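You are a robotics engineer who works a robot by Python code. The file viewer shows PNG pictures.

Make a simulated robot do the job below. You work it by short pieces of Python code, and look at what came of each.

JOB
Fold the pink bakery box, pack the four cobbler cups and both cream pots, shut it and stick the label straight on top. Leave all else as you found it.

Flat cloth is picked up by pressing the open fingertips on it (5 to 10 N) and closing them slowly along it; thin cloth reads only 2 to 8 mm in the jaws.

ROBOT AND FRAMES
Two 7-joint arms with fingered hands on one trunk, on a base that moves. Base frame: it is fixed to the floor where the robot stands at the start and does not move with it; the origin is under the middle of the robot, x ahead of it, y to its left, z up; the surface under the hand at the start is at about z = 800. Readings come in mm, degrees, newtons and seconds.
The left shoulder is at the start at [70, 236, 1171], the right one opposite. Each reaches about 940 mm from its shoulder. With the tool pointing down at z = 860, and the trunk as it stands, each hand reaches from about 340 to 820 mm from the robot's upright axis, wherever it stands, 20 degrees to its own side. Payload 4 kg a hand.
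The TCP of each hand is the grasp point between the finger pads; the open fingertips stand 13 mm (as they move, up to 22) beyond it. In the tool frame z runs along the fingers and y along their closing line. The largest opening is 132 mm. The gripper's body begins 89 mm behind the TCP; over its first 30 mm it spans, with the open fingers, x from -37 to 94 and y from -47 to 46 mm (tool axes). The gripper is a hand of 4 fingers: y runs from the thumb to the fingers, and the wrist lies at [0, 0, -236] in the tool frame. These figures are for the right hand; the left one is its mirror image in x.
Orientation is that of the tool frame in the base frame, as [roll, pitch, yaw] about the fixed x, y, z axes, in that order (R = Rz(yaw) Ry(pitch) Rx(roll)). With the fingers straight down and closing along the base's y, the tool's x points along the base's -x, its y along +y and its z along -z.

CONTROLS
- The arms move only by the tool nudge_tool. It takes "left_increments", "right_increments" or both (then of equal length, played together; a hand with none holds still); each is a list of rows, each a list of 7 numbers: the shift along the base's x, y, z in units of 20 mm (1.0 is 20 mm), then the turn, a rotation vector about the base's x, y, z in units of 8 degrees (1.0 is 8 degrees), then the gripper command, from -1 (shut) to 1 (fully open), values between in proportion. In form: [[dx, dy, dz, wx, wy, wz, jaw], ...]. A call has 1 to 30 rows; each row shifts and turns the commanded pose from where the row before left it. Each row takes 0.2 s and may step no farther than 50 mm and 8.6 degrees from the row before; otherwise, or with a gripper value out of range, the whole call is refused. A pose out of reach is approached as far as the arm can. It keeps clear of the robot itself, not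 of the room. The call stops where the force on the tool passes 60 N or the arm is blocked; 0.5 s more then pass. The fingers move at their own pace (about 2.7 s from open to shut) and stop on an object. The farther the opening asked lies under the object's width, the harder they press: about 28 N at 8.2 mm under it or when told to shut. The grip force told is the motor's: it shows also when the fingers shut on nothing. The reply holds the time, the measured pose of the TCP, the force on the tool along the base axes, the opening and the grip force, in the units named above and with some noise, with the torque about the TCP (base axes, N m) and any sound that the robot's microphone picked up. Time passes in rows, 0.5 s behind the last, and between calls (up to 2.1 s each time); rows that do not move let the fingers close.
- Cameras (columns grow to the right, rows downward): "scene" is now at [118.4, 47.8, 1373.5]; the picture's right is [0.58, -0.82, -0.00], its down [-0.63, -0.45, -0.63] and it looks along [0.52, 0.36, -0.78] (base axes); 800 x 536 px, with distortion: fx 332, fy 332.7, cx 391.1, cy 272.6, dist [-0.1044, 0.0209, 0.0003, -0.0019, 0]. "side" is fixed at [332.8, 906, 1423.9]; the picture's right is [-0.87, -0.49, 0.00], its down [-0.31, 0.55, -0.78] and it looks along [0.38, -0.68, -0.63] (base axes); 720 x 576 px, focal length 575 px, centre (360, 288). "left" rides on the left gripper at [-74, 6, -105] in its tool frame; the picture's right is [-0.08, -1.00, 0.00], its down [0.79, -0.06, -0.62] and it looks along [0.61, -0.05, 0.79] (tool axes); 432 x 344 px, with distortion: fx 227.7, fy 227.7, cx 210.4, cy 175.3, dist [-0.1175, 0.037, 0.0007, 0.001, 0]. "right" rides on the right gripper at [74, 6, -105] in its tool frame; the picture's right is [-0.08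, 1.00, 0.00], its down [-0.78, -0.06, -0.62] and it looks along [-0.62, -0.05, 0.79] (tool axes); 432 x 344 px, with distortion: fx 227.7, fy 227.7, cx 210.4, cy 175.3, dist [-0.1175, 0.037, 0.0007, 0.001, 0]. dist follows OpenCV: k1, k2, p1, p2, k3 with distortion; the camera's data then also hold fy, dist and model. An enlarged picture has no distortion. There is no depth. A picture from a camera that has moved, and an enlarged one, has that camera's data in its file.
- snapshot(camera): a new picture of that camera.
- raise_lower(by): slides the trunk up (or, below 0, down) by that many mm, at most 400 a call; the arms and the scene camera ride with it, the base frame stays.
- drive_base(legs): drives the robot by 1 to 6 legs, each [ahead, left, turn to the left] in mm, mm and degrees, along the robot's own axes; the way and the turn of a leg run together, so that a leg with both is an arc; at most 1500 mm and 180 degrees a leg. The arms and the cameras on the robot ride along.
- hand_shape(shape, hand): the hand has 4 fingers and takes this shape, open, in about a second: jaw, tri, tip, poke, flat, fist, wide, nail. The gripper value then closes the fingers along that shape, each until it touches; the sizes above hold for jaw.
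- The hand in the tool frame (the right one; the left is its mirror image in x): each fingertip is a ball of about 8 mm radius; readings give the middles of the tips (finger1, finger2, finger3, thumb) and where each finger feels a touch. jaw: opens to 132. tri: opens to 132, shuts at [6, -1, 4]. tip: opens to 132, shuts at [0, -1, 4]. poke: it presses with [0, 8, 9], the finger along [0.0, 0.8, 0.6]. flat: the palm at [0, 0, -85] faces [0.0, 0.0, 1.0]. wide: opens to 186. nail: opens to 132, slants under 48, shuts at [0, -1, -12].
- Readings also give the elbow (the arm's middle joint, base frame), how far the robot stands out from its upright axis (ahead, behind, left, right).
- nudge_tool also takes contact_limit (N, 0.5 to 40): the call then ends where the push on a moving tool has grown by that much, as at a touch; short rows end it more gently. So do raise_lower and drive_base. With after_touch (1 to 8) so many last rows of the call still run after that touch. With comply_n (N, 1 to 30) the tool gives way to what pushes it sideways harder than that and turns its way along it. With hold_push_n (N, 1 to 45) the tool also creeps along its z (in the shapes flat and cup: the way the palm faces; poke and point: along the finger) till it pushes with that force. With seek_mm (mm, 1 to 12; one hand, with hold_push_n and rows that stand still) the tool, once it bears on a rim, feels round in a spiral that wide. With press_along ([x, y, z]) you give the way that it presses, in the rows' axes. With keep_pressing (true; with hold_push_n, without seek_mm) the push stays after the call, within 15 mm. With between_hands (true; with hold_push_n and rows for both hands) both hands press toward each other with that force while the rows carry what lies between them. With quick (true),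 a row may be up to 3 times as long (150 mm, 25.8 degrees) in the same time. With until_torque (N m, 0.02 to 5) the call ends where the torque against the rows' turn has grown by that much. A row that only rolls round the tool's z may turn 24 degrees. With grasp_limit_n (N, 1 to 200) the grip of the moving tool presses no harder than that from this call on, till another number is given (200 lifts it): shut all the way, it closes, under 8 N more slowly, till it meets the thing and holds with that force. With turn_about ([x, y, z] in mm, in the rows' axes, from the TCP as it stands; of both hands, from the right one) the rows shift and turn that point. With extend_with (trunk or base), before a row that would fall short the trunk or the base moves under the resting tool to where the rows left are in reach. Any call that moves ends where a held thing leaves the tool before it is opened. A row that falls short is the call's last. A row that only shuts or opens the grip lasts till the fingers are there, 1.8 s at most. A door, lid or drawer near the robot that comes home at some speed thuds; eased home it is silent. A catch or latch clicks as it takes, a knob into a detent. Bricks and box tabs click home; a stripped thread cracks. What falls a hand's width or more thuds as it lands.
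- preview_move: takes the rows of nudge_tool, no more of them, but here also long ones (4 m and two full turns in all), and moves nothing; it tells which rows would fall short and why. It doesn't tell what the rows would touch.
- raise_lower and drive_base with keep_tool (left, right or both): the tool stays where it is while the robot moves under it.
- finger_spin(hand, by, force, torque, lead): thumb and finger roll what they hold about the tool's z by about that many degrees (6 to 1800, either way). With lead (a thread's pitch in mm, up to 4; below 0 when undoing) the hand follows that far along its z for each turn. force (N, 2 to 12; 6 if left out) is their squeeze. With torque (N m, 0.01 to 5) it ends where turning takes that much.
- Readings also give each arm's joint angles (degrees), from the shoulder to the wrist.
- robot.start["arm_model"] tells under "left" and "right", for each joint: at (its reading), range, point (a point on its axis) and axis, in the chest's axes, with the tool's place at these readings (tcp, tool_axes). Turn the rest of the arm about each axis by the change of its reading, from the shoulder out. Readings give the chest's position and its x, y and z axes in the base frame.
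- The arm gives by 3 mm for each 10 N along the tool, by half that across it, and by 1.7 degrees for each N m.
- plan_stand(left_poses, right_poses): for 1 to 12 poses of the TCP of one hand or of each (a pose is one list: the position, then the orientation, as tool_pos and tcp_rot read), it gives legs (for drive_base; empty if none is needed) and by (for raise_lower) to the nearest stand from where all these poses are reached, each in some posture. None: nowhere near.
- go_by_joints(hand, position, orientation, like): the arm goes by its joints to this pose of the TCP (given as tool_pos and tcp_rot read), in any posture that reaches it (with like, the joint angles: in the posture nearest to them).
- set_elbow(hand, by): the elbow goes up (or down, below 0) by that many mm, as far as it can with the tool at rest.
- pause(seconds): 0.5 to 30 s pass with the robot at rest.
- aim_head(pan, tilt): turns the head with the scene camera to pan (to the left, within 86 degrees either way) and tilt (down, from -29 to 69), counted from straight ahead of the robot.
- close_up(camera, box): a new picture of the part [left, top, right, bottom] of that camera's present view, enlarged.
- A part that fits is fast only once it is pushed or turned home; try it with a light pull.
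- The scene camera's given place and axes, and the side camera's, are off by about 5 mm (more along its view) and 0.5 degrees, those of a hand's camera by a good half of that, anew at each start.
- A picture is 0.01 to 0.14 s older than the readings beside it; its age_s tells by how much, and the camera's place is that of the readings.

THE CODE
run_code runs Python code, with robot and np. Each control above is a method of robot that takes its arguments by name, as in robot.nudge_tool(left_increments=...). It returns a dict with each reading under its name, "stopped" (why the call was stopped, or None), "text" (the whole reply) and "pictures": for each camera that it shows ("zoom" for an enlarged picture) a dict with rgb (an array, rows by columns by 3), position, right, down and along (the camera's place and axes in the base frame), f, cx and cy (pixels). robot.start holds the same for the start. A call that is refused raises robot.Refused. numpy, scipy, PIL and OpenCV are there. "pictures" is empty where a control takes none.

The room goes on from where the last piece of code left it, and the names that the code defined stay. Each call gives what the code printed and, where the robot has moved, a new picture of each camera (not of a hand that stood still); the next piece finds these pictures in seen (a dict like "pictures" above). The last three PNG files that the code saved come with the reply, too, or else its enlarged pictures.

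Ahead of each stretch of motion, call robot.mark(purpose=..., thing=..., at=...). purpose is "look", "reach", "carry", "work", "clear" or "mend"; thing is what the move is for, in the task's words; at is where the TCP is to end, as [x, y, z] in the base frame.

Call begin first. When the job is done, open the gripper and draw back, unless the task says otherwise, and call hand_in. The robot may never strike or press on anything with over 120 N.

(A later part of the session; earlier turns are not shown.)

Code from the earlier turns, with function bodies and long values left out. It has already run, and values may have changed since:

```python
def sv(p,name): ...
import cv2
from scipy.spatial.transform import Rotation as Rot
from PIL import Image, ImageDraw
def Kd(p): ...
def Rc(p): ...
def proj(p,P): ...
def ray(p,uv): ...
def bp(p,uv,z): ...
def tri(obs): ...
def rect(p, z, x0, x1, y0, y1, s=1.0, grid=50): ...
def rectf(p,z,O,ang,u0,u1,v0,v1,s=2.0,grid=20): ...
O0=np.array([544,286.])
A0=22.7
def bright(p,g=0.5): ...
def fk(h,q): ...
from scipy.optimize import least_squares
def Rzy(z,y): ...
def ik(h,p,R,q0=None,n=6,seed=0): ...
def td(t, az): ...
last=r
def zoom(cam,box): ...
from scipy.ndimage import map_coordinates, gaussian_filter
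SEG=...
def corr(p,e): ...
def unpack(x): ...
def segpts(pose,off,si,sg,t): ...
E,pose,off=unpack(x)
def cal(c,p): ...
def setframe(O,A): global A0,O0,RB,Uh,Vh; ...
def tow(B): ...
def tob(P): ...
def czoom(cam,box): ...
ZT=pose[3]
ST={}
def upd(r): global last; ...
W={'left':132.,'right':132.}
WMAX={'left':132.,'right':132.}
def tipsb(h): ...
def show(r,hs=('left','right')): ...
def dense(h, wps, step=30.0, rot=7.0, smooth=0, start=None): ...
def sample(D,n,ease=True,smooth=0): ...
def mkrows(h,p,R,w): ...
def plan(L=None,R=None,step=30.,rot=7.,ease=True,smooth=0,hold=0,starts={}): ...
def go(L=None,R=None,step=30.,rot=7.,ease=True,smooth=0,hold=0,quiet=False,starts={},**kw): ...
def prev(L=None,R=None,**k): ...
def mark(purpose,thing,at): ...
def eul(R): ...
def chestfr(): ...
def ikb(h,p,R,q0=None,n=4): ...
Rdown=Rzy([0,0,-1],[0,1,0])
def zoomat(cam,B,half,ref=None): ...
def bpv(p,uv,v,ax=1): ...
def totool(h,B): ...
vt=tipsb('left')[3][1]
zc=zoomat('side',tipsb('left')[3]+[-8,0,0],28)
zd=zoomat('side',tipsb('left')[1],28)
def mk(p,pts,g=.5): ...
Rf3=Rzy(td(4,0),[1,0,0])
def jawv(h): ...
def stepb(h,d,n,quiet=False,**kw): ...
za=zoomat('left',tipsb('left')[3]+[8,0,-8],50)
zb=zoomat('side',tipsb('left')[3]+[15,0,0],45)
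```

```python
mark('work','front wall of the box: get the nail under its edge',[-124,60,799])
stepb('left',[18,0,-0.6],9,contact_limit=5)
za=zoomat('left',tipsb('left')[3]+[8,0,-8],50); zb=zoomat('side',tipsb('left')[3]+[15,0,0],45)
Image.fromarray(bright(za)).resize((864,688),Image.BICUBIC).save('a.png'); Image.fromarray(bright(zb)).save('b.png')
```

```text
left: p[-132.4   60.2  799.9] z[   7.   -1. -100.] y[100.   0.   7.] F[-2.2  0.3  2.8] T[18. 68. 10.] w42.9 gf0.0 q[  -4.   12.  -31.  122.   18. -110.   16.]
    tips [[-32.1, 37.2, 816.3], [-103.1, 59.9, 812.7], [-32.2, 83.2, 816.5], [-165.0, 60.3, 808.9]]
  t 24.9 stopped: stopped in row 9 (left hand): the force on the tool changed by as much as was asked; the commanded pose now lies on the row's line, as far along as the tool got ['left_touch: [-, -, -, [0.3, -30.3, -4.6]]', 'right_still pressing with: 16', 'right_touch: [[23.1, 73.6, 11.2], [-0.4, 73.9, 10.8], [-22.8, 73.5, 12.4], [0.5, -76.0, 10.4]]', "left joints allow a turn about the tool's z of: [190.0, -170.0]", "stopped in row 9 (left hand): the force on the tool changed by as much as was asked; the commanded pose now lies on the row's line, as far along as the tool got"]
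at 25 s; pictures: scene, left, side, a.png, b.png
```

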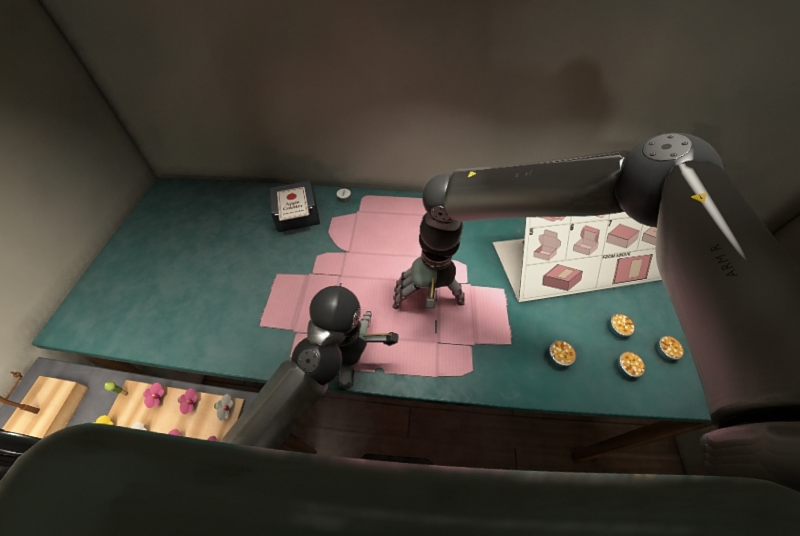

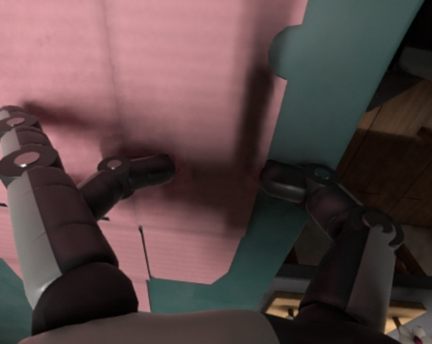

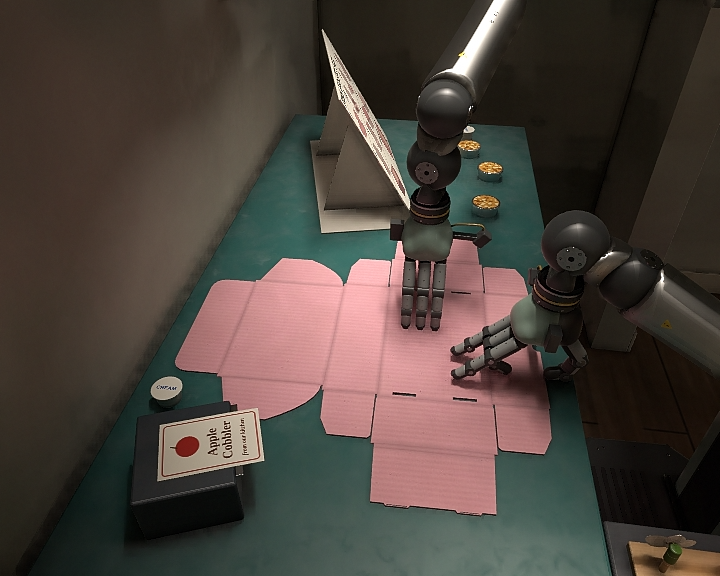

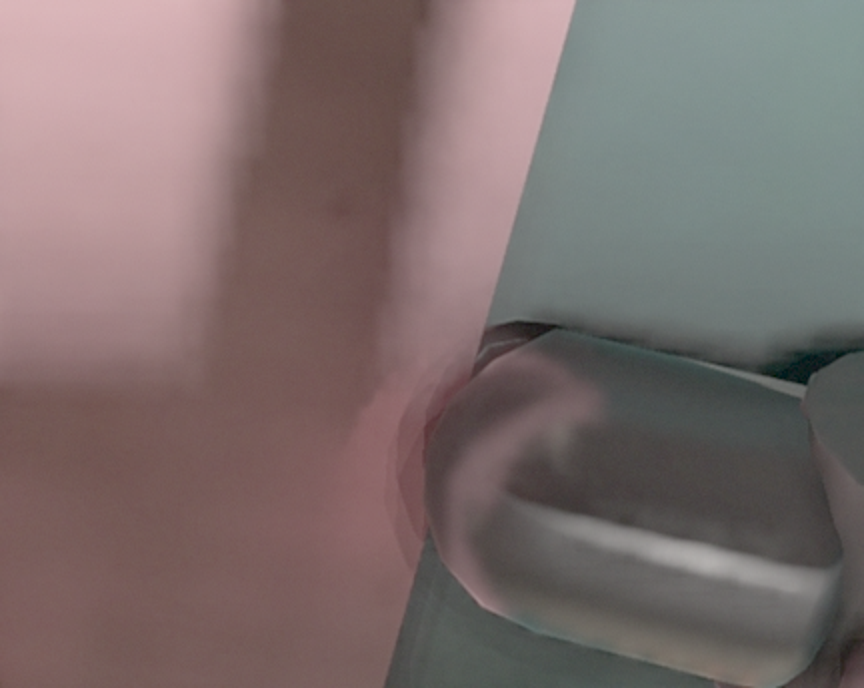

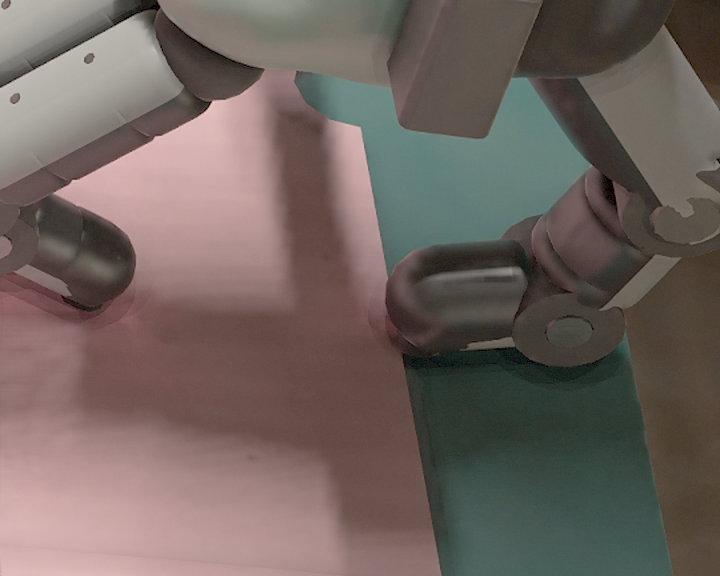

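```python
p0=ST['left']['p'].copy()
wps=[(p0+[3,0,0],None,None,1.5)]
for th in np.arange(4,51,4.6):
    t=np.radians(th); r_=75.
    wps.append((p0+[78-r_*np.cos(t),0,r_*np.sin(t)],None,None,7))
mark('work','front wall of the box: fold up',wps[-1][0])
go(L=wps,ease=False)
za=zoomat('left',tipsb('left')[3]+[8,0,-8],70); zb=zoomat('side',[-120,30,840],90)
Image.fromarray(bright(za)).resize((864,688),Image.BICUBIC).save('a.png'); Image.fromarray(bright(zb)).save('b.png')
```

```text
left: p[-117.9   61.8  832. ] z[   7.   -1. -100.] y[100.   0.   7.] F[-0.2 -0.   0. ] T[ 50. -10. -10.] w42.2 gf0.1 q[  -4.    3.  -22.  125.    1. -115.   22.]
    tips [[-17.6, 38.8, 848.4], [-88.6, 61.5, 844.8], [-17.8, 84.8, 848.5], [-149.6, 61.9, 841.8]]
  t 27.0 stopped: None ['left hand out of reach, approached as far as the arm can: row 8 (row 8: joint 6 at its end (1 is at the shoulder); short by 4.0 mm and 0.0 degrees)', 'right_still pressing with: 16', 'right_touch: [[23.3, 74.5, 11.3], [-0.4, 73.5, 10.7], [-22.8, 74.4, 10.6], [-0.2, -76.1, 11.2]]', "left joints allow a turn about the tool's z of: [200.0, -150.0]"]
at 27 s; pictures: scene, left, side, a.png, b.png
```

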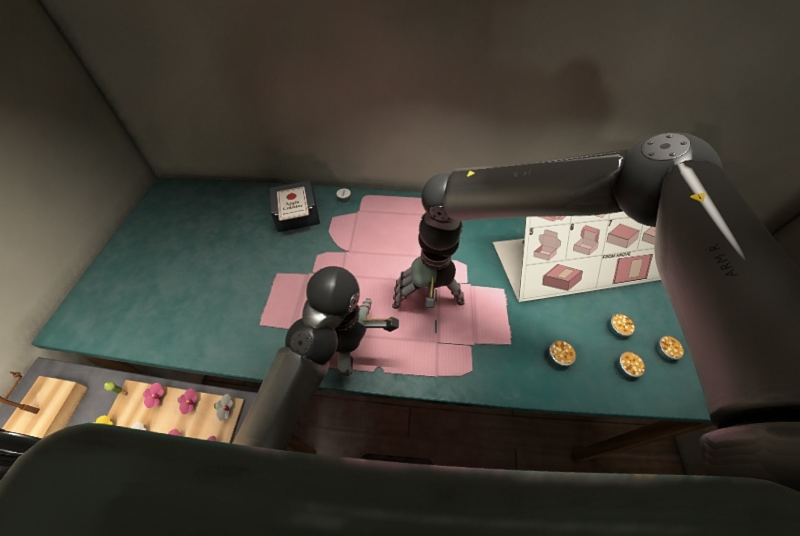

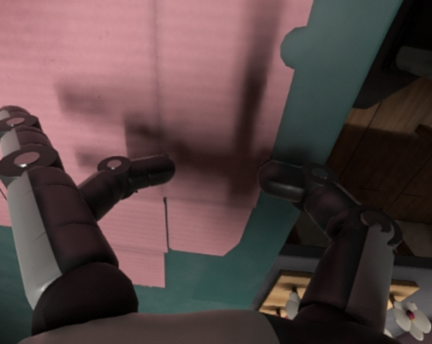

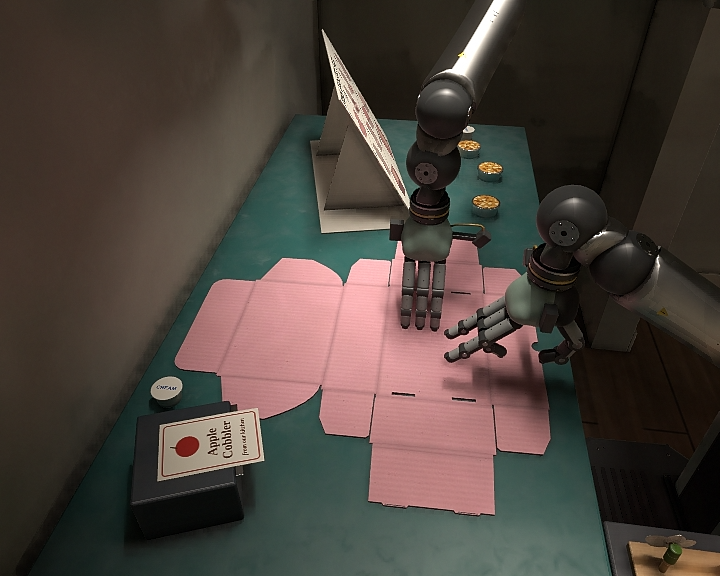

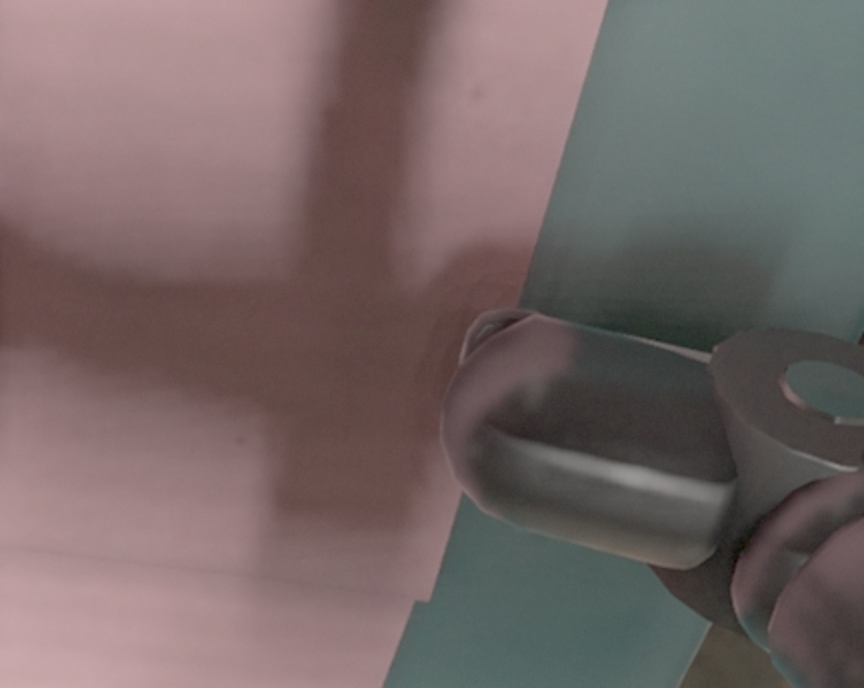

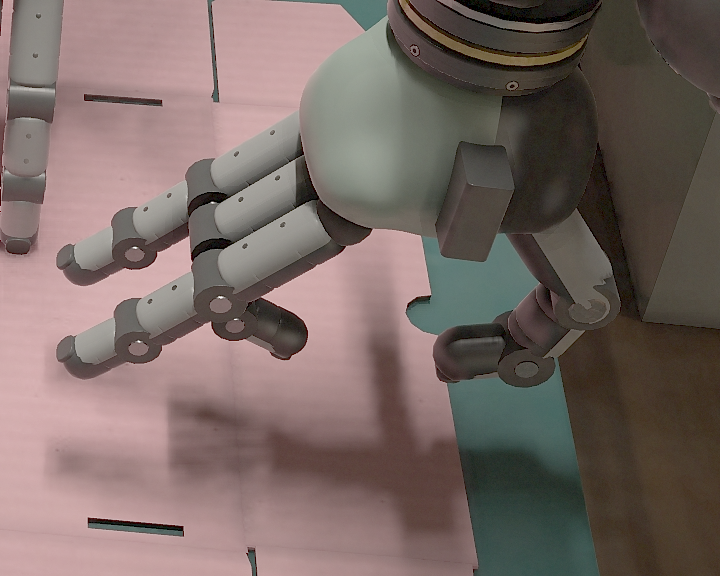

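```python
OFF=off.copy()
def fitflat(pics,pose0,segs=None,rads=(12,5,3)):
    ps=np.array(pose0,float)
    pk=[gaussian_filter((p['rgb'][...,0].astype(float)-p['rgb'][...,1]),0.7) for p in pics]
    for rad in rads:
        ob=[]
        for p,k_ in zip(pics,pk):
            Hh,Ww=k_.shape
            for si in (segs if segs is not None else range(len(SEG))):
                for sg in (1,-1):
                    t=np.linspace(.05,.95,5); P,n=segpts(ps,OFF,si,sg,t); ss=np.linspace(-rad,rad,61)
                    for k in range(5):
                        uv=proj(p,P[k]+ss[:,None]*n)
                        if uv.min()<3 or uv[:,0].max()>Ww-4 or uv[:,1].max()>Hh-4: continue
                        pr=map_coordinates(k_,[uv[:,1],uv[:,0]],order=1); lo,hi=sorted([pr[:4].mean(),pr[-4:].mean()])
                        if hi<25 or lo>-3: continue
                        mid=hi*.5-2; j=np.where((pr[:-1]-mid)*(pr[1:]-mid)<=0)[0]
                        if len(j)!=1: continue
                        j=j[0]; w=(mid-pr[j])/(pr[j+1]-pr[j]); ob.append((si,sg,t[k],P[k]+(ss[j]+w*(ss[1]-ss[0]))*n))
        def f(y):
            o=[]
            for si,sg,t,X in ob:
                P,n=segpts(np.r_[y,ps[3]],OFF,si,sg,np.array([t])); o.append((X-P[0])@n)
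            return np.array(o)
        s=least_squares(f,ps[:3],loss='soft_l1'); ps[:3]=s.x
    per={si:round(float(np.mean([e for e,o in zip(s.fun,ob) if o[0]==si])),1) for si in sorted(set(o[0] for o in ob))}
    return ps,len(ob),per
pa=czoom('scene',[250,190,525,400]); pb=czoom('side',[160,220,600,540])
ps,n,per=fitflat([pa,pb],pose); print(ps,tob([ps[0],ps[1],0]),ps[2]-A0,n,per)
Image.fromarray(np.hstack([rectf(pa,799.5,O0,A0,-260,-100,-300,300,1.6,20),rectf(pb,799.5,O0,A0,-260,-100,-300,300,1.6,20)])).save('a.png')
```

```text
[549.5 289.6  22.7 801.4] [1.  0.3 0. ] -0.2642030592932798 241 {0: 0.1, 1: 0.1, 2: 0.1, 3: -0.0, 4: -0.0, 5: -0.0, 6: 0.0, 7: -0.1, 8: -0.0, 9: 0.0, 10: -0.0, 11: 0.1, 12: 0.2, 13: 0.0, 14: 0.1, 15: -0.1}
at 27 s; pictures: a.png
```

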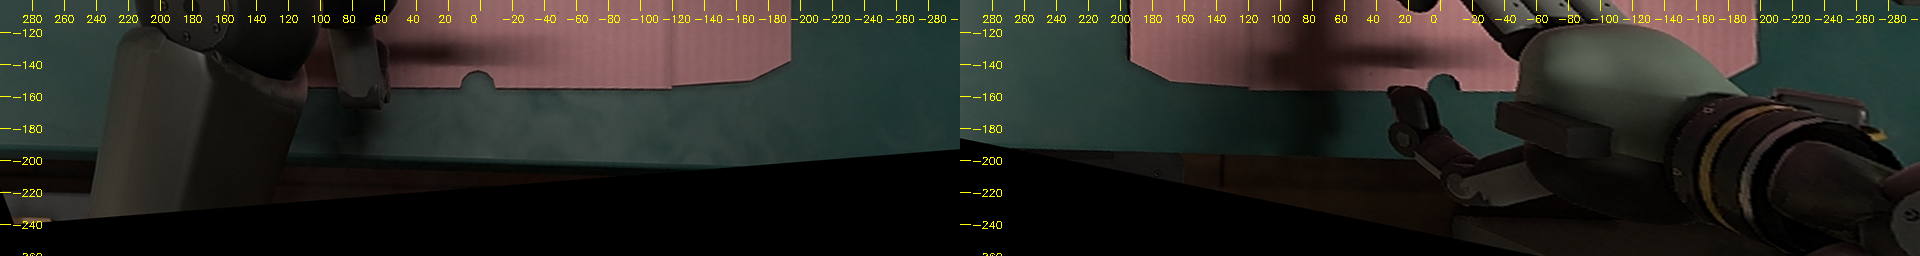

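```python
TF=(O0.copy(),A0)  # first frame, kept for the fixed things
pR=ST['right']['p'].copy()
mark('work','pink bakery box: slide it till the front wall overhangs the table edge',pR+[-72,0,0])
r=robot.drive_base(legs=[[-72,0,0]]); show(r)
print(r['robot x, y, heading'])
pa=czoom('scene',[250,170,525,400]); pb=czoom('side',[200,220,640,540])
d=ST['right']['p']-pR; g=ps.copy(); g[:2]+=(RB@d)[:2]
ps,n,per=fitflat([pa,pb],g); print(ps,tob([ps[0],ps[1],0]),ps[2]-A0,n,per)
```

```text
left: p[-188.3   60.3  832.4] z[   7.   -1. -100.] y[100.   0.   7.] F[ 0.4  0.8 -0.8] T[ 4.  9. 20.] w42.2 gf0.0 q[  -4.    4.  -22.  124.    1. -115.   22.]
    tips [[-88.1, 37.1, 848.8], [-159.1, 59.9, 845.2], [-88.2, 83.1, 849.0], [-220.1, 60.5, 842.2]]
right: p[-45.  -95.6 814. ] z[   0.    0. -100.] y[  0. 100.   0.] F[-2.8  0.  17.8] T[143.   5.  30.] w131.3 gf0.1 q[  92.    9. -122.   83.  -59.    6.   75.]
    tips [[-67.2, -20.6, 809.2], [-44.4, -23.0, 809.1], [-22.0, -23.0, 808.6], [-44.8, -170.9, 809.4]]
  t 28.7 stopped: None ['right_touch: [[23.2, 74.6, 12.0], [0.3, 73.5, 11.7], [-23.1, 73.8, 12.2], [0.0, -74.9, 11.4]]']
[31.6, 15.1, 22.6]
[367.2 223.5  19.7 801.4] [-192.6   10.6    0. ] -3.25301823122107 15 {7: 0.1, 12: -0.7}
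at 29 s; pictures: scene, right, left, side, 069_zoom.png, 070_zoom.png
```

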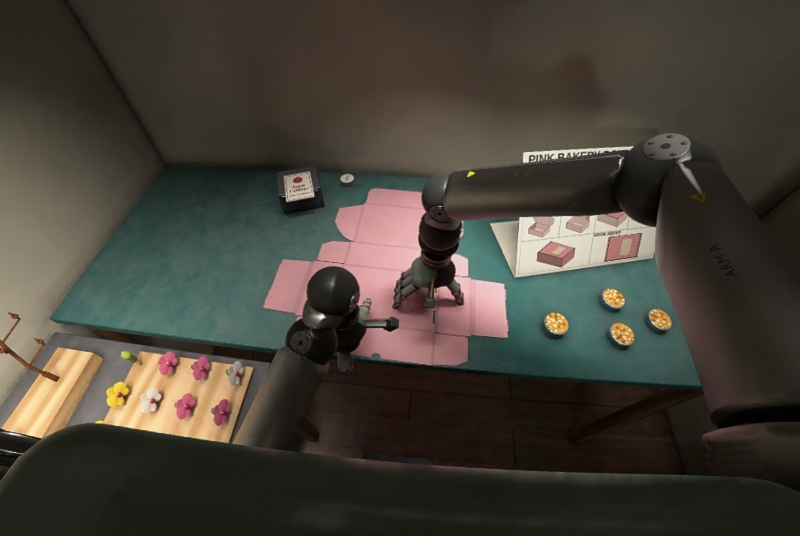

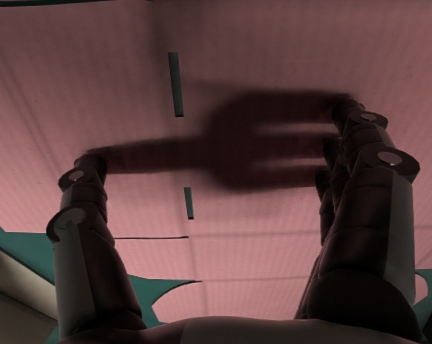

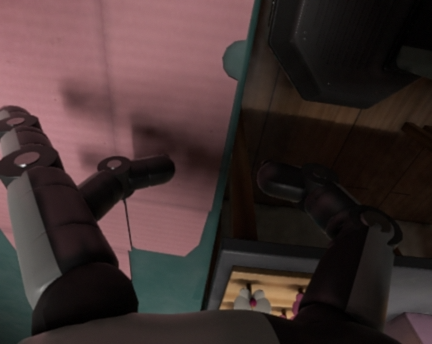

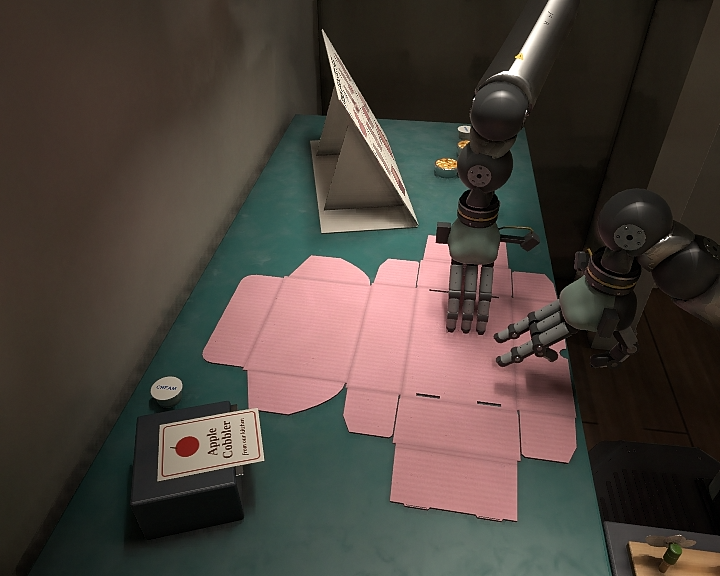

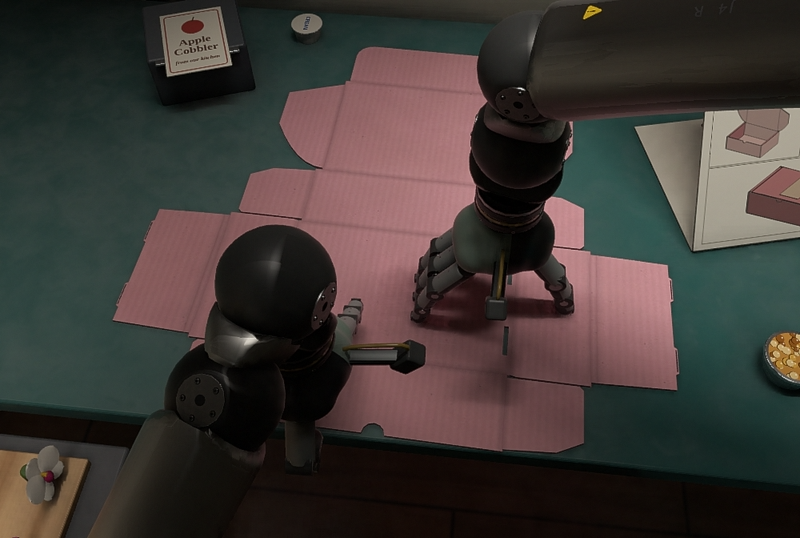

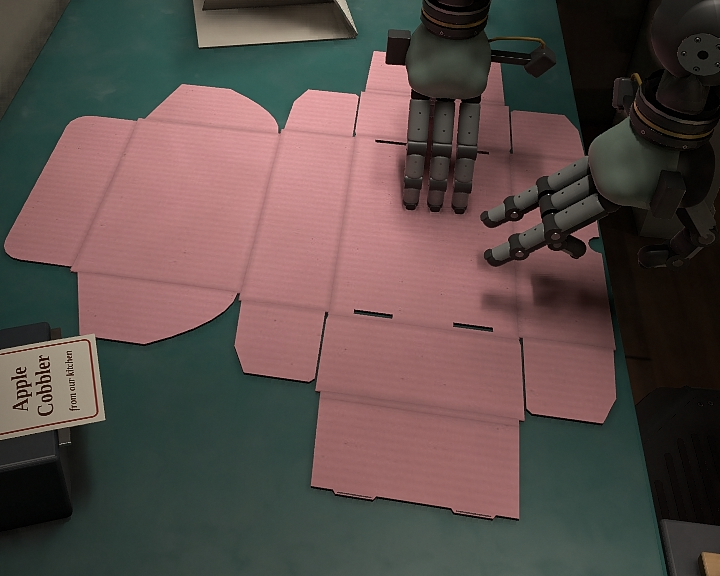

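```python
A_=bp(pb,(311,487),ZT); B_=bp(pb,(519,517),ZT); C_=bp(pb,(374,51),ZT); print(tob(A_),tob(B_),tob(C_))
ctr=(B_+C_)/2; dv=A_-C_; g=np.array([ctr[0],ctr[1],np.degrees(np.arctan2(dv[1],dv[0]))-90,ZT])
ps,n,per=fitflat([pa,pb],g,rads=(6,3)); print(ps,tob([ps[0],ps[1],0]),ps[2]-A0,n,per)
za=zoomat('scene',tipsb('right')[0]+[0,0,10],30); zb=zoomat('scene',tipsb('right')[3]+[0,0,10],30); zc=zoomat('right',tipsb('right')[0],40)
Image.fromarray(np.hstack([bright(za),bright(zb)])).save('a.png'); Image.fromarray(bright(zc)).resize((864,688),Image.BICUBIC).save('b.png')
```

```text
[ 49.7 281.8 801.4] [-96.5 288.3 801.4] [  16.  -286.2  801.4]
[511.6 275.1  19.6 801.4] [-39.5   1.7   0. ] -3.365652683122903 258 {0: 0.1, 1: 0.1, 2: 0.2, 3: 0.1, 4: -0.0, 5: -0.0, 6: 0.0, 7: 0.0, 8: -0.0, 9: 0.1, 10: -0.1, 11: 0.1, 12: 0.1, 13: 0.1, 14: 0.1, 15: -0.1}
at 29 s; pictures: a.png, b.png
```

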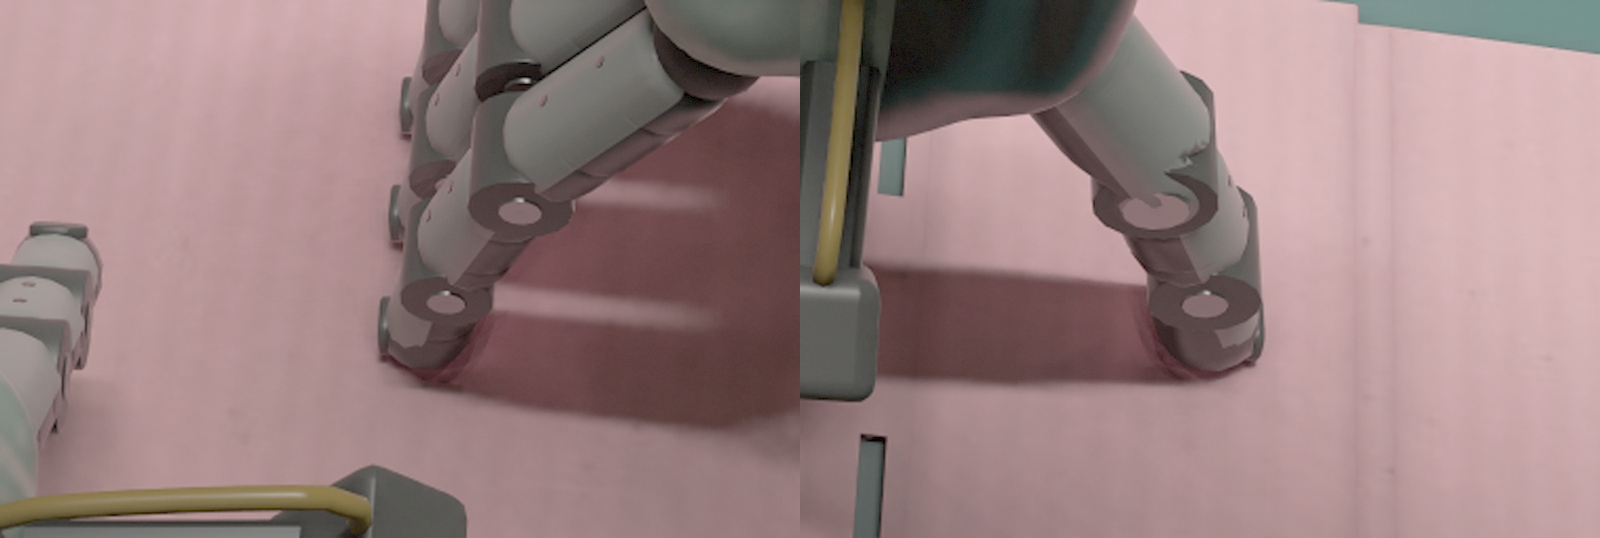

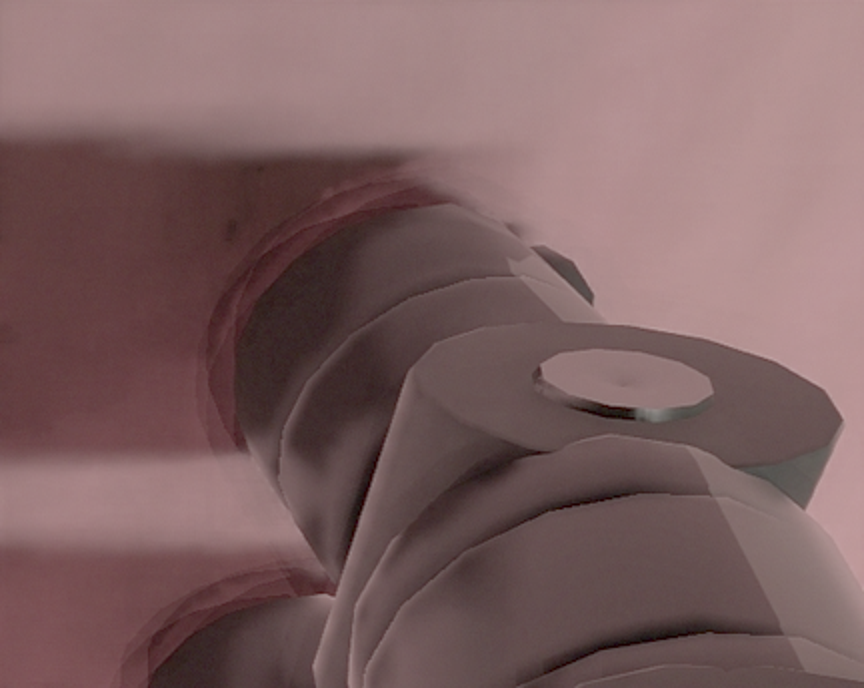

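```python
Rf28=Rzy(td(28,0),[1,0,0])
def tcp_for(h,tipB,R,k=3,tip=None):
    t=ST[h]['tips'][k] if tip is None else np.array(tip,float)
    return np.array(tipB,float)-R@t
TH=np.array([0,-32,-11.4])
pL=tcp_for('left',[-245,70,800],Rf28,tip=TH)
mark('mend','pink bakery box: take a new hold to slide it over the table edge',[5,-75,814])
pr=ST['right']['p']
go(L=[(pL+[0,0,28],Rzy(td(16,0),[1,0,0]),44),(pL,Rf28,44)],R=[(pr+[0,0,9],Rdown,132,8),([5,-75,823],Rdown,132),([5,-75,818],Rdown,132,8)],step=20)
stepb('right',[0,0,-7],3,contact_limit=9)
mark('work','pink bakery box: slide it till the front wall overhangs the table edge',[-40,-75,814])
pr=ST['right']['p']
go(R=[(pr+[-45,0,-1.5],Rot.from_euler('z',5,degrees=True).as_matrix()@Rdown,132)],step=10)
pa=czoom('scene',[250,170,525,400]); pb=czoom('side',[200,220,640,540])
A_=None
Image.fromarray(rectf(pb,ZT,O0,A0,-260,340,-310,310,1.5,20)).save('a.png')
```

```text
left: p[-209.2   71.8  803.3] z[ 47.  -0. -88.] y[88.  0. 47.] F[-0.4 -0.4  0.2] T[ 15. -17.  30.] w42.2 gf0.2 q[  3.  42. -53. 134. -12. -86.  76.]
    tips [[-124.3, 48.5, 859.0], [-187.7, 71.4, 827.0], [-124.6, 94.5, 859.5], [-242.2, 72.0, 799.3]]
right: p[  2.7 -76.8 817.4] z[   0.    0. -100.] y[  0. 100.   0.] F[ 0.2 -1.4  0.8] T[ 13.   5. -10.] w131.9 gf0.1 q[  91.    2. -122.   68.  -60.   12.   68.]
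    tips [[-19.5, -1.8, 812.7], [3.3, -3.2, 812.2], [26.1, -3.3, 812.3], [2.9, -152.1, 812.8]]
  t 30.3 stopped: None ["left joints allow a turn about the tool's z of: [280.0, -140.0]", "right joints allow a turn about the tool's z of: [120.0, -260.0]"]
right: p[  4.  -75.5 814.5] z[   0.    0. -100.] y[  0. 100.   0.] F[-0.2 -0.   7.8] T[ 4.  9. 10.] w131.9 gf0.1 q[  91.    2. -122.   67.  -60.   12.   68.]
    tips [[-18.1, -0.4, 809.7], [4.8, -1.0, 809.7], [27.5, -1.9, 809.4], [3.8, -151.3, 810.0]]
  t 31.3 stopped: None ['right_touch: [[22.4, 74.4, 12.2], [0.1, 74.1, 11.8], [-22.5, 74.3, 12.3], [0.6, -75.5, 12.5]]', "right joints allow a turn about the tool's z of: [120.0, -250.0]"]
right: p[-37.4 -74.1 814.2] z[   0.    0. -100.] y[ -9. 100.   0.] F[4.3 0.  9.9] T[ 301.   -8. -160.] w131.3 gf0.1 q[  92.    5. -122.   79.  -59.    8.   70.]
    tips [[-66.3, -1.4, 809.4], [-44.2, 0.9, 809.5], [-20.7, 4.2, 809.4], [-30.6, -151.0, 811.0]]
  t 33.0 stopped: None ['right_touch: [[23.3, 74.5, 11.3], [0.1, 75.6, 11.3], [-23.2, 76.4, 11.2], [0.2, -76.8, 11.0]]', "right joints allow a turn about the tool's z of: [110.0, -260.0]"]
at 33 s; pictures: scene, right, left, side, a.png
```

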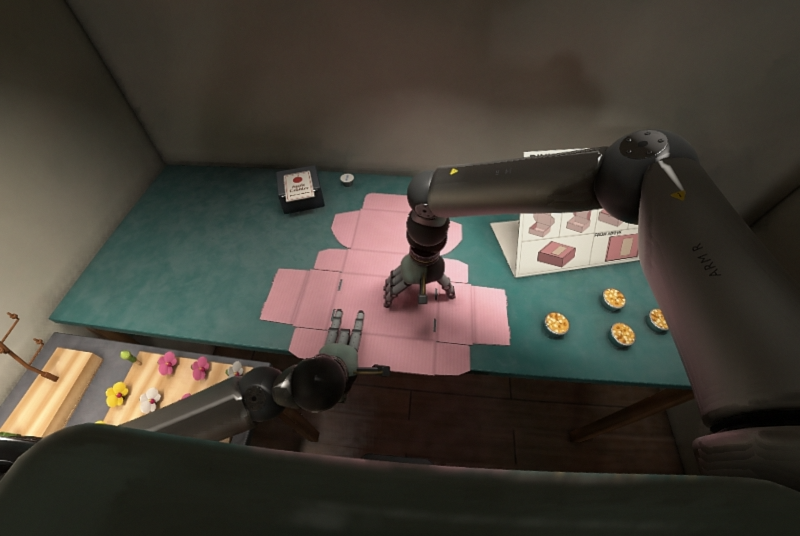

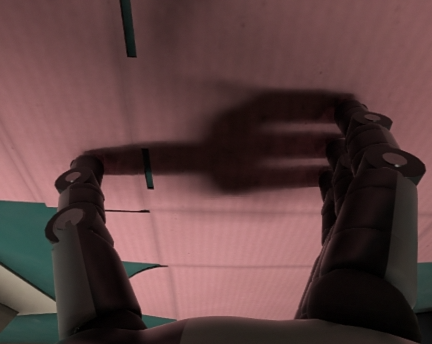

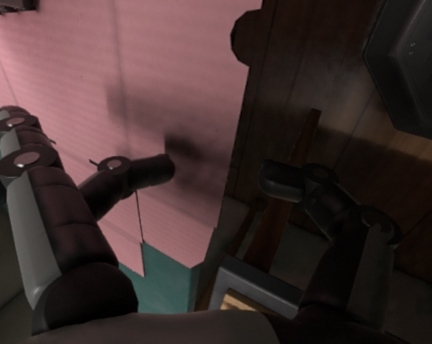

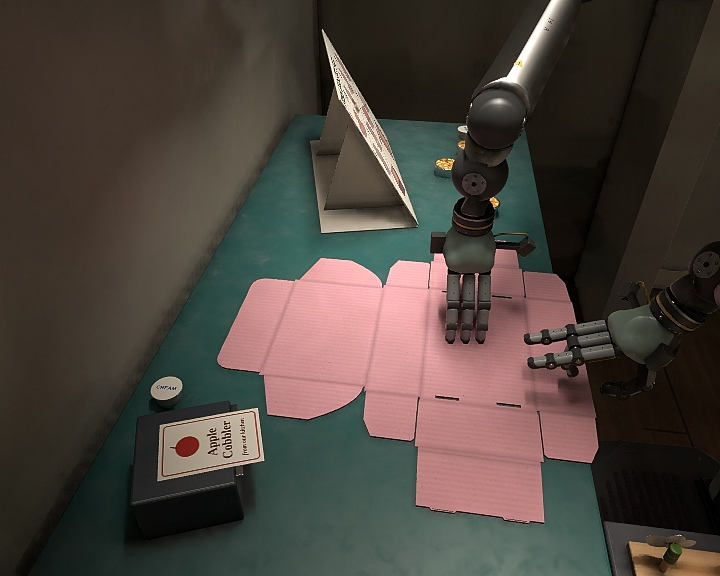

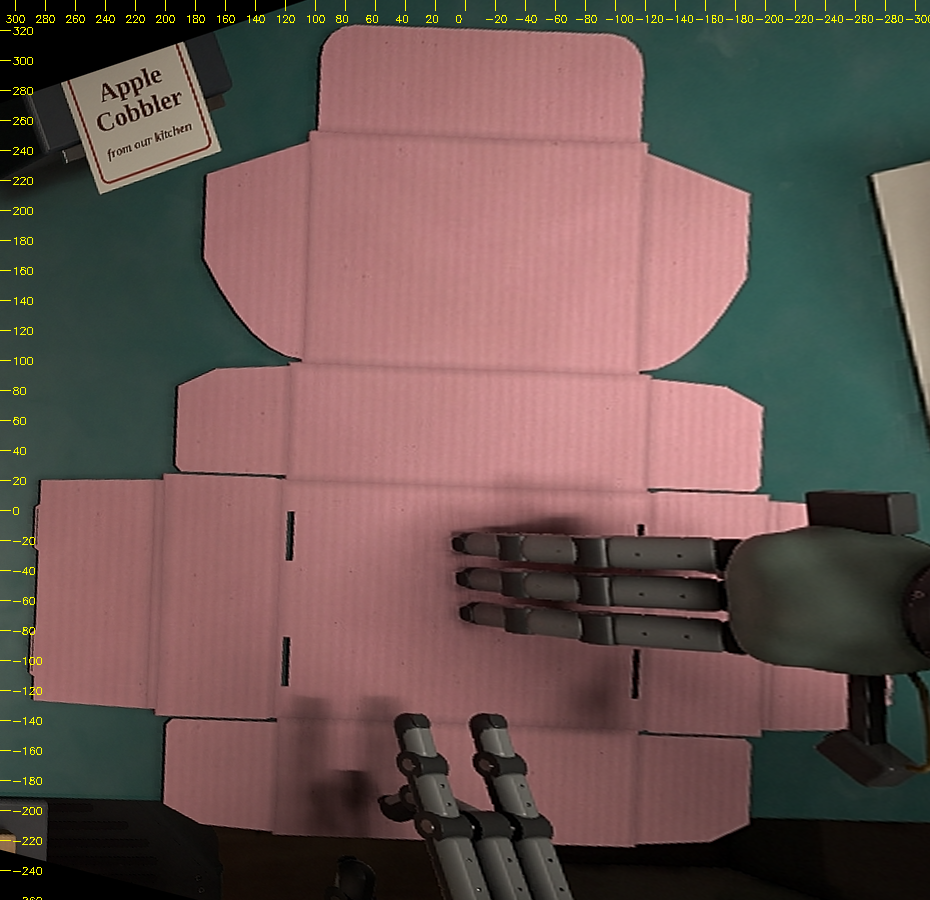

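```python
g=np.r_[tow([-63,1,0])[:2],A0-1.9,ZT]
ps,n,per=fitflat([pa,pb],g,rads=(6,3)); print(ps,tob([ps[0],ps[1],0]),ps[2]-A0,n)
def t0(P):  # from the first frame to the present box frame
    a=np.radians(TF[1]); M=np.array([[np.cos(a),-np.sin(a),0],[np.sin(a),np.cos(a),0],[0,0,1]]); return tob(np.array(P,float)@M.T+np.r_[TF[0],0])
setframe(ps[:2],ps[2]); upd(last)
print('table edge',t0([-197,70,800]))
def farc(th,r,v=70,o=12.):
    t=np.radians(th); return np.array([-79-r*np.cos(t)-o*np.sin(t),v,802+r*np.sin(t)-o*np.cos(t)])
Lw=[(tcp_for('left',[-172,70,788.5],Rf28,tip=TH),Rf28,44,9),(tcp_for('left',[-152,70,788.5],Rf28,tip=TH),Rf28,44,9)]
for th,rr in [(5,73),(12,71),(20,66),(30,62),(45,59),(60,58),(75,58),(90,58),(102,58),(115,58)]:
    Lw.append((tcp_for('left',farc(th,rr),Rf28,tip=TH),Rf28,44,10))
out,fin=plan(L=Lw); print(robot.preview_move(**out)['text'])
```

```text
[489.6 265.8  20.9 801.4] [-63.4   1.7   0. ] -2.0350453531742083 229
table edge [-136.    63.5  800. ]
every row is in reach
left fingertips at the last pose, as now bent (base frame): [[521.0, 327.0, 922.0], [454.0, 326.0, 889.0], [505.0, 370.0, 922.0], [403.0, 306.0, 861.0]]
at 33 s; pictures: scene, side
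```

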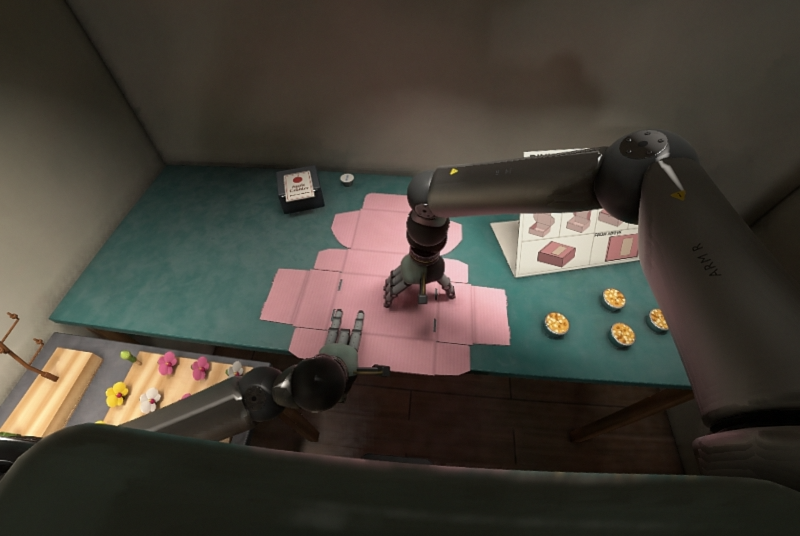

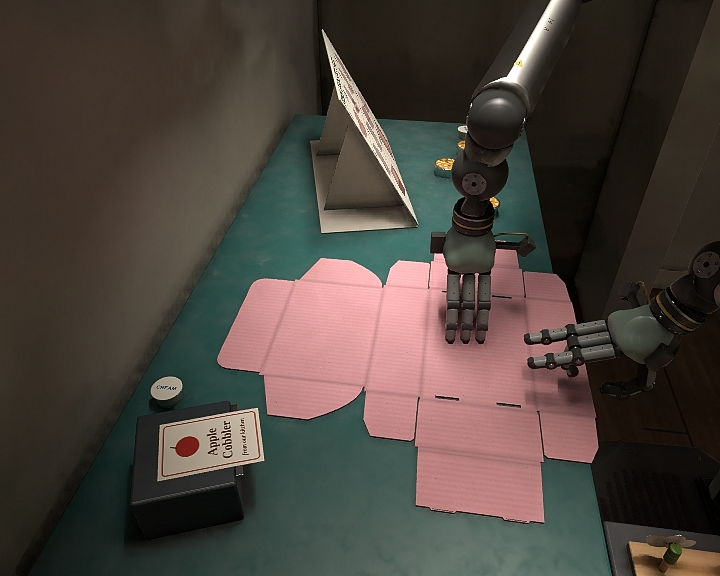

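```python
mark('work','front wall of the box: fold up',Lw[-1][0])
out,fin=plan(L=Lw,hold=2); n=len(out['left_increments']); print(n)
d=RB@np.array([.7,0,-1.6])/20/3
out['right_increments']=[[*map(float,d),0,0,0,1.]]*3+[[0,0,0,0,0,0,1.]]*(n-3)
r=robot.nudge_tool(**out); show(r)
za=zoomat('side',[-60,0,840],130); zb=zoomat('scene',[-30,0,840],130)
```

```text
20
left: p[-34.8  68.7 865.1] z[ 47.   0. -88.] y[88. -0. 47.] F[-3.4  1.   1.1] T[  9.  50. -10.] w43.1 gf0.1 q[ -2.  12. -22. 126. -12. -94.  35.]
    tips [[49.5, 45.0, 922.0], [-13.4, 68.1, 888.8], [48.7, 91.6, 922.6], [-68.2, 68.9, 862.1]]
right: p[ 28.9 -74.7 814.6] z[   0.    0. -100.] y[-12.  99.   0.] F[ 1.5  0.4 14.2] T[ 269.    4. -270.] w131.5 gf0.2 q[  92.    5. -122.   78.  -59.    8.   70.]
    tips [[-2.4, -3.0, 809.7], [19.8, -1.4, 808.6], [43.5, 1.4, 810.1], [37.8, -148.8, 810.4]]
  t 37.5 stopped: None ['left_mean force: [-3.99, -1.08, 0.08]', 'left_touch: [-, -, -, [-4.9, -24.6, -4.1]]', 'right_mean force: [2.13, 1.66, 14.31]', 'right_touch: [[23.1, 74.4, 12.6], [-0.7, 74.4, 12.6], [-23.3, 73.9, 11.7], [-1.0, -75.0, 11.9]]', "left joints allow a turn about the tool's z of: [170.0, -170.0]", "right joints allow a turn about the tool's z of: [110.0, -250.0]"]
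at 37 s; pictures: scene, left, side, 088_zoom.png, 090_zoom.png
```

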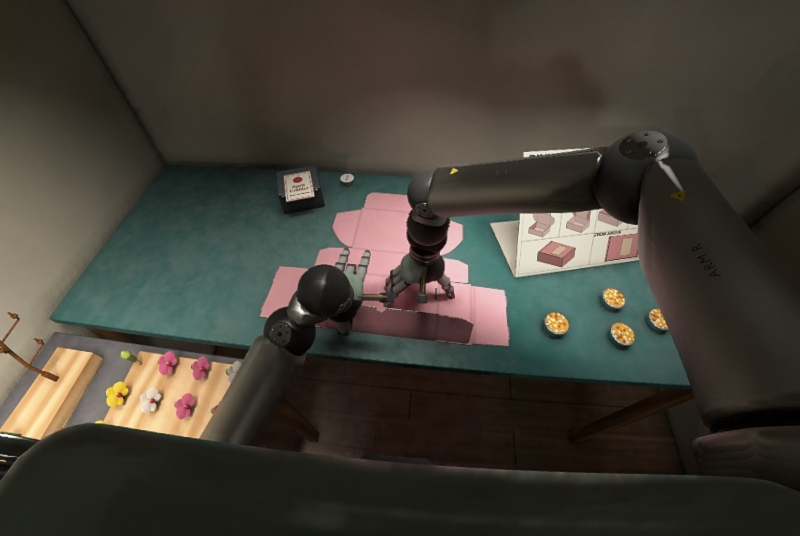

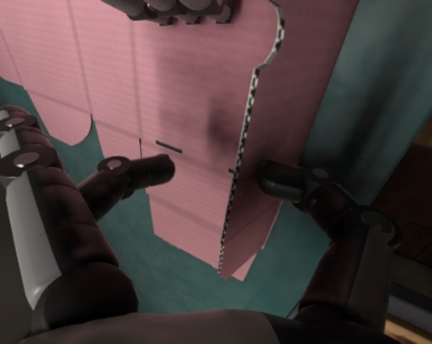

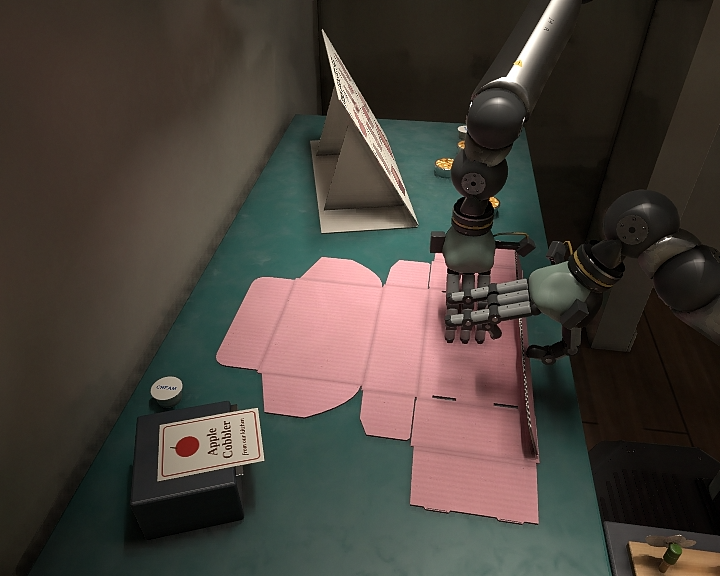

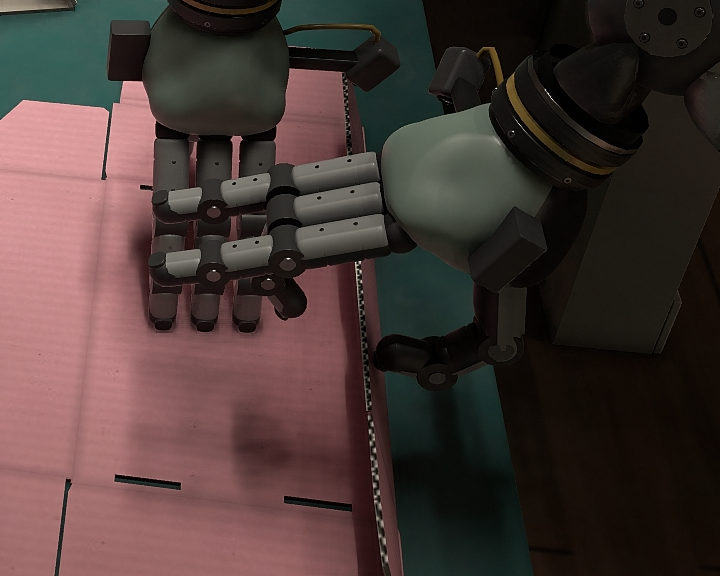

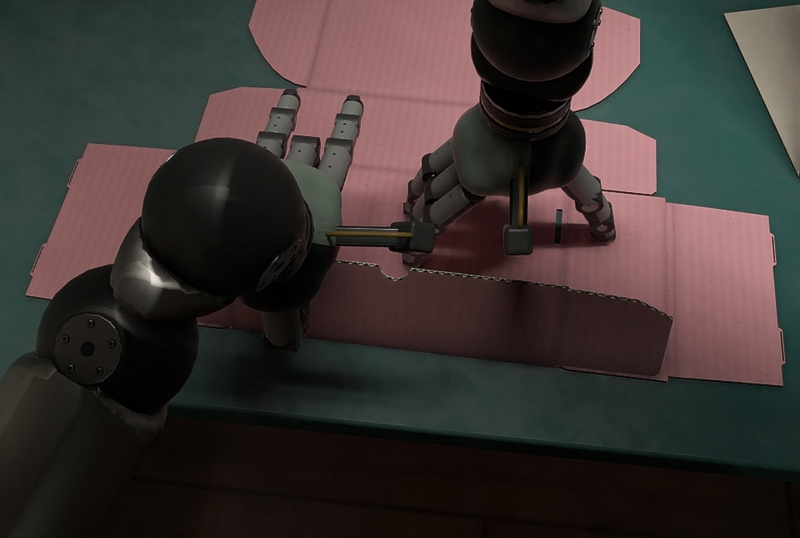

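```python
ZM=800.6
def mir(P): return [(a,-b) for a,b in P]
def miru(P): return [(-a,b) for a,b in P]
earB=[(82.3,119.5),(82.3,191),(86,194.6),(139,194.6),(151.6,169.5),(155,119.5)]
wing=[(159.5,111.6),(161,123),(166.5,134.5),(176,147),(189,158.5),(205,169.5),(224,180.7),(281,180.7),(305.5,111.6)]
outer=[(-80.3,123),(-80.3,201.3),(80.3,201.3),(80.3,123)]; spine=[(-76.3,201.3),(-76.3,208),(76.3,208),(76.3,201.3)]
inner=[(-76.3,208),(-73.3,284),(-57,284),(-55,287),(-28,287),(-26,284),(26,284),(28,287),(55,287),(57,284),(73.3,284),(76.3,208)]
PAN={'base':(None,None,None,[(-79,-123),(-79,123),(79,123),(79,-123)]),
 'front':('base',(-79,0),(0,1),[(-79,-119.5),(-157,-119.5),(-157,119.5),(-79,119.5)]),
 'back':('base',(79,0),(0,-1),[(79,-119.5),(157,-119.5),(157,119.5),(79,119.5)]),
 'lid':('back',(157,0),(0,-1),[(157,-111.6),(311,-111.6),(311,111.6),(157,111.6)]),
 'tuck':('lid',(311,0),(0,-1),[(311,-107.3),(363,-107.3),(377,-101),(383.5,-87),(383.5,87),(377,101),(363,107.3),(311,107.3)])}
for s_,f_,sg in (('L',lambda P:P,1),('R',mir,-1)):
    PAN['eF'+s_]=('front',(0,119.5*sg),(sg,0),f_(miru(earB))); PAN['eB'+s_]=('back',(0,119.5*sg),(sg,0),f_(earB))
    PAN['w'+s_]=('lid',(0,111.6*sg),(sg,0),f_(wing)); PAN['o'+s_]=('base',(0,123*sg),(sg,0),f_(outer))
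    PAN['s'+s_]=('o'+s_,(0,201.3*sg),(sg,0),f_(spine)); PAN['i'+s_]=('s'+s_,(0,208*sg),(sg,0),f_(inner))
BX={k:0. for k in PAN if k!='base'}; BX.update(du=0.,dv=0.,dz=0.,yaw=0.,roll=0.,pitch=0.)
def panT(B):
    T={'base':(Rot.from_euler('xyz',[B['roll'],B['pitch'],B['yaw']],degrees=True).as_matrix(),np.array([B['du'],B['dv'],ZM+B['dz']]))}
    for k,(par,p,a,_) in PAN.items():
        if par is None: continue
        R=Rot.from_rotvec(np.r_[a,0]*np.radians(B[k])).as_matrix(); p=np.r_[p,0.]; Rp,tp=T[par]
        T[k]=(Rp@R,Rp@(p-R@p)+tp)
    return T
def mp(B,k,uv,h=0.,T=None):
    R,t=(T or panT(B))[k]; uv=np.atleast_2d(np.array(uv,float)); o=np.c_[uv,np.full(len(uv),h)]@R.T+t
    return o if len(o)>1 else o[0]
def overlay(p,B=None,g=.6,pts=None):
    B=B or BX; im=np.ascontiguousarray(bright(p,g)); T=panT(B)
    for k,v in PAN.items():
        P=np.array(v[3],float); P=np.concatenate([np.linspace(a,b,6) for a,b in zip(P,np.roll(P,-1,0))])
        uv=proj(p,tow(mp(B,k,P,0.,T)))
        if np.abs(uv).max()<5000: cv2.polylines(im,[(uv*8).astype(np.int32)],True,(0,255,0),1,cv2.LINE_AA,3)
    if pts is not None:
        for q in proj(p,tow(pts)): cv2.circle(im,(int(q[0]),int(q[1])),3,(255,255,0),-1)
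    return im
def ov(ps_,name='a.png',B=None,**k):
    ims=[overlay(p,B,**k) for p in ps_]; H=max(i.shape[0] for i in ims)
    Image.fromarray(np.hstack([np.pad(i,((0,H-i.shape[0]),(0,0),(0,0))) for i in ims])).save(name)
def fitpts(obs,free,B=None):
    B=dict(B or BX)
    def f(y):
        B.update(zip(free,y)); T=panT(B); o=[]
        for p,uv,k,m in obs:
            X=tow(mp(B,k,m[:2],m[2] if len(m)>2 else 0.,T)); d=np.linalg.norm(X-p['position']); o.append((proj(p,X)[0]-uv)*d/p['f'])
        return np.concatenate(o)
    s=least_squares(f,[B[k] for k in free],loss='soft_l1'); f(s.x)
    print({k:round(float(B[k]),1) for k in free},'res',np.linalg.norm(s.fun.reshape(-1,2),axis=1)); return B
zs=czoom('side',[330,220,620,540])
obs=[(zb,(26,296),'iL',(-73.3,284,1.3)),(zb,(87,143),'iL',(73.3,284,1.3)),(zb,(783,385),'iR',(-73.3,-284,1.3)),(zb,(769,214),'iR',(73.3,-284,1.3)),(zb,(672,318),'eFR',(-139,-194.6)),(zb,(396,280),'front',(-146,0))]
BX['front']=110
BX=fitpts(obs,['du','dv','yaw','front'])
ov([zb,zs])
```

```text
{'du': 2.1, 'dv': 0.5, 'yaw': -0.8, 'front': 108.4} res [0.6 0.7 0.7 0.8 1.1 1.1]
at 37 s; pictures: a.png
```

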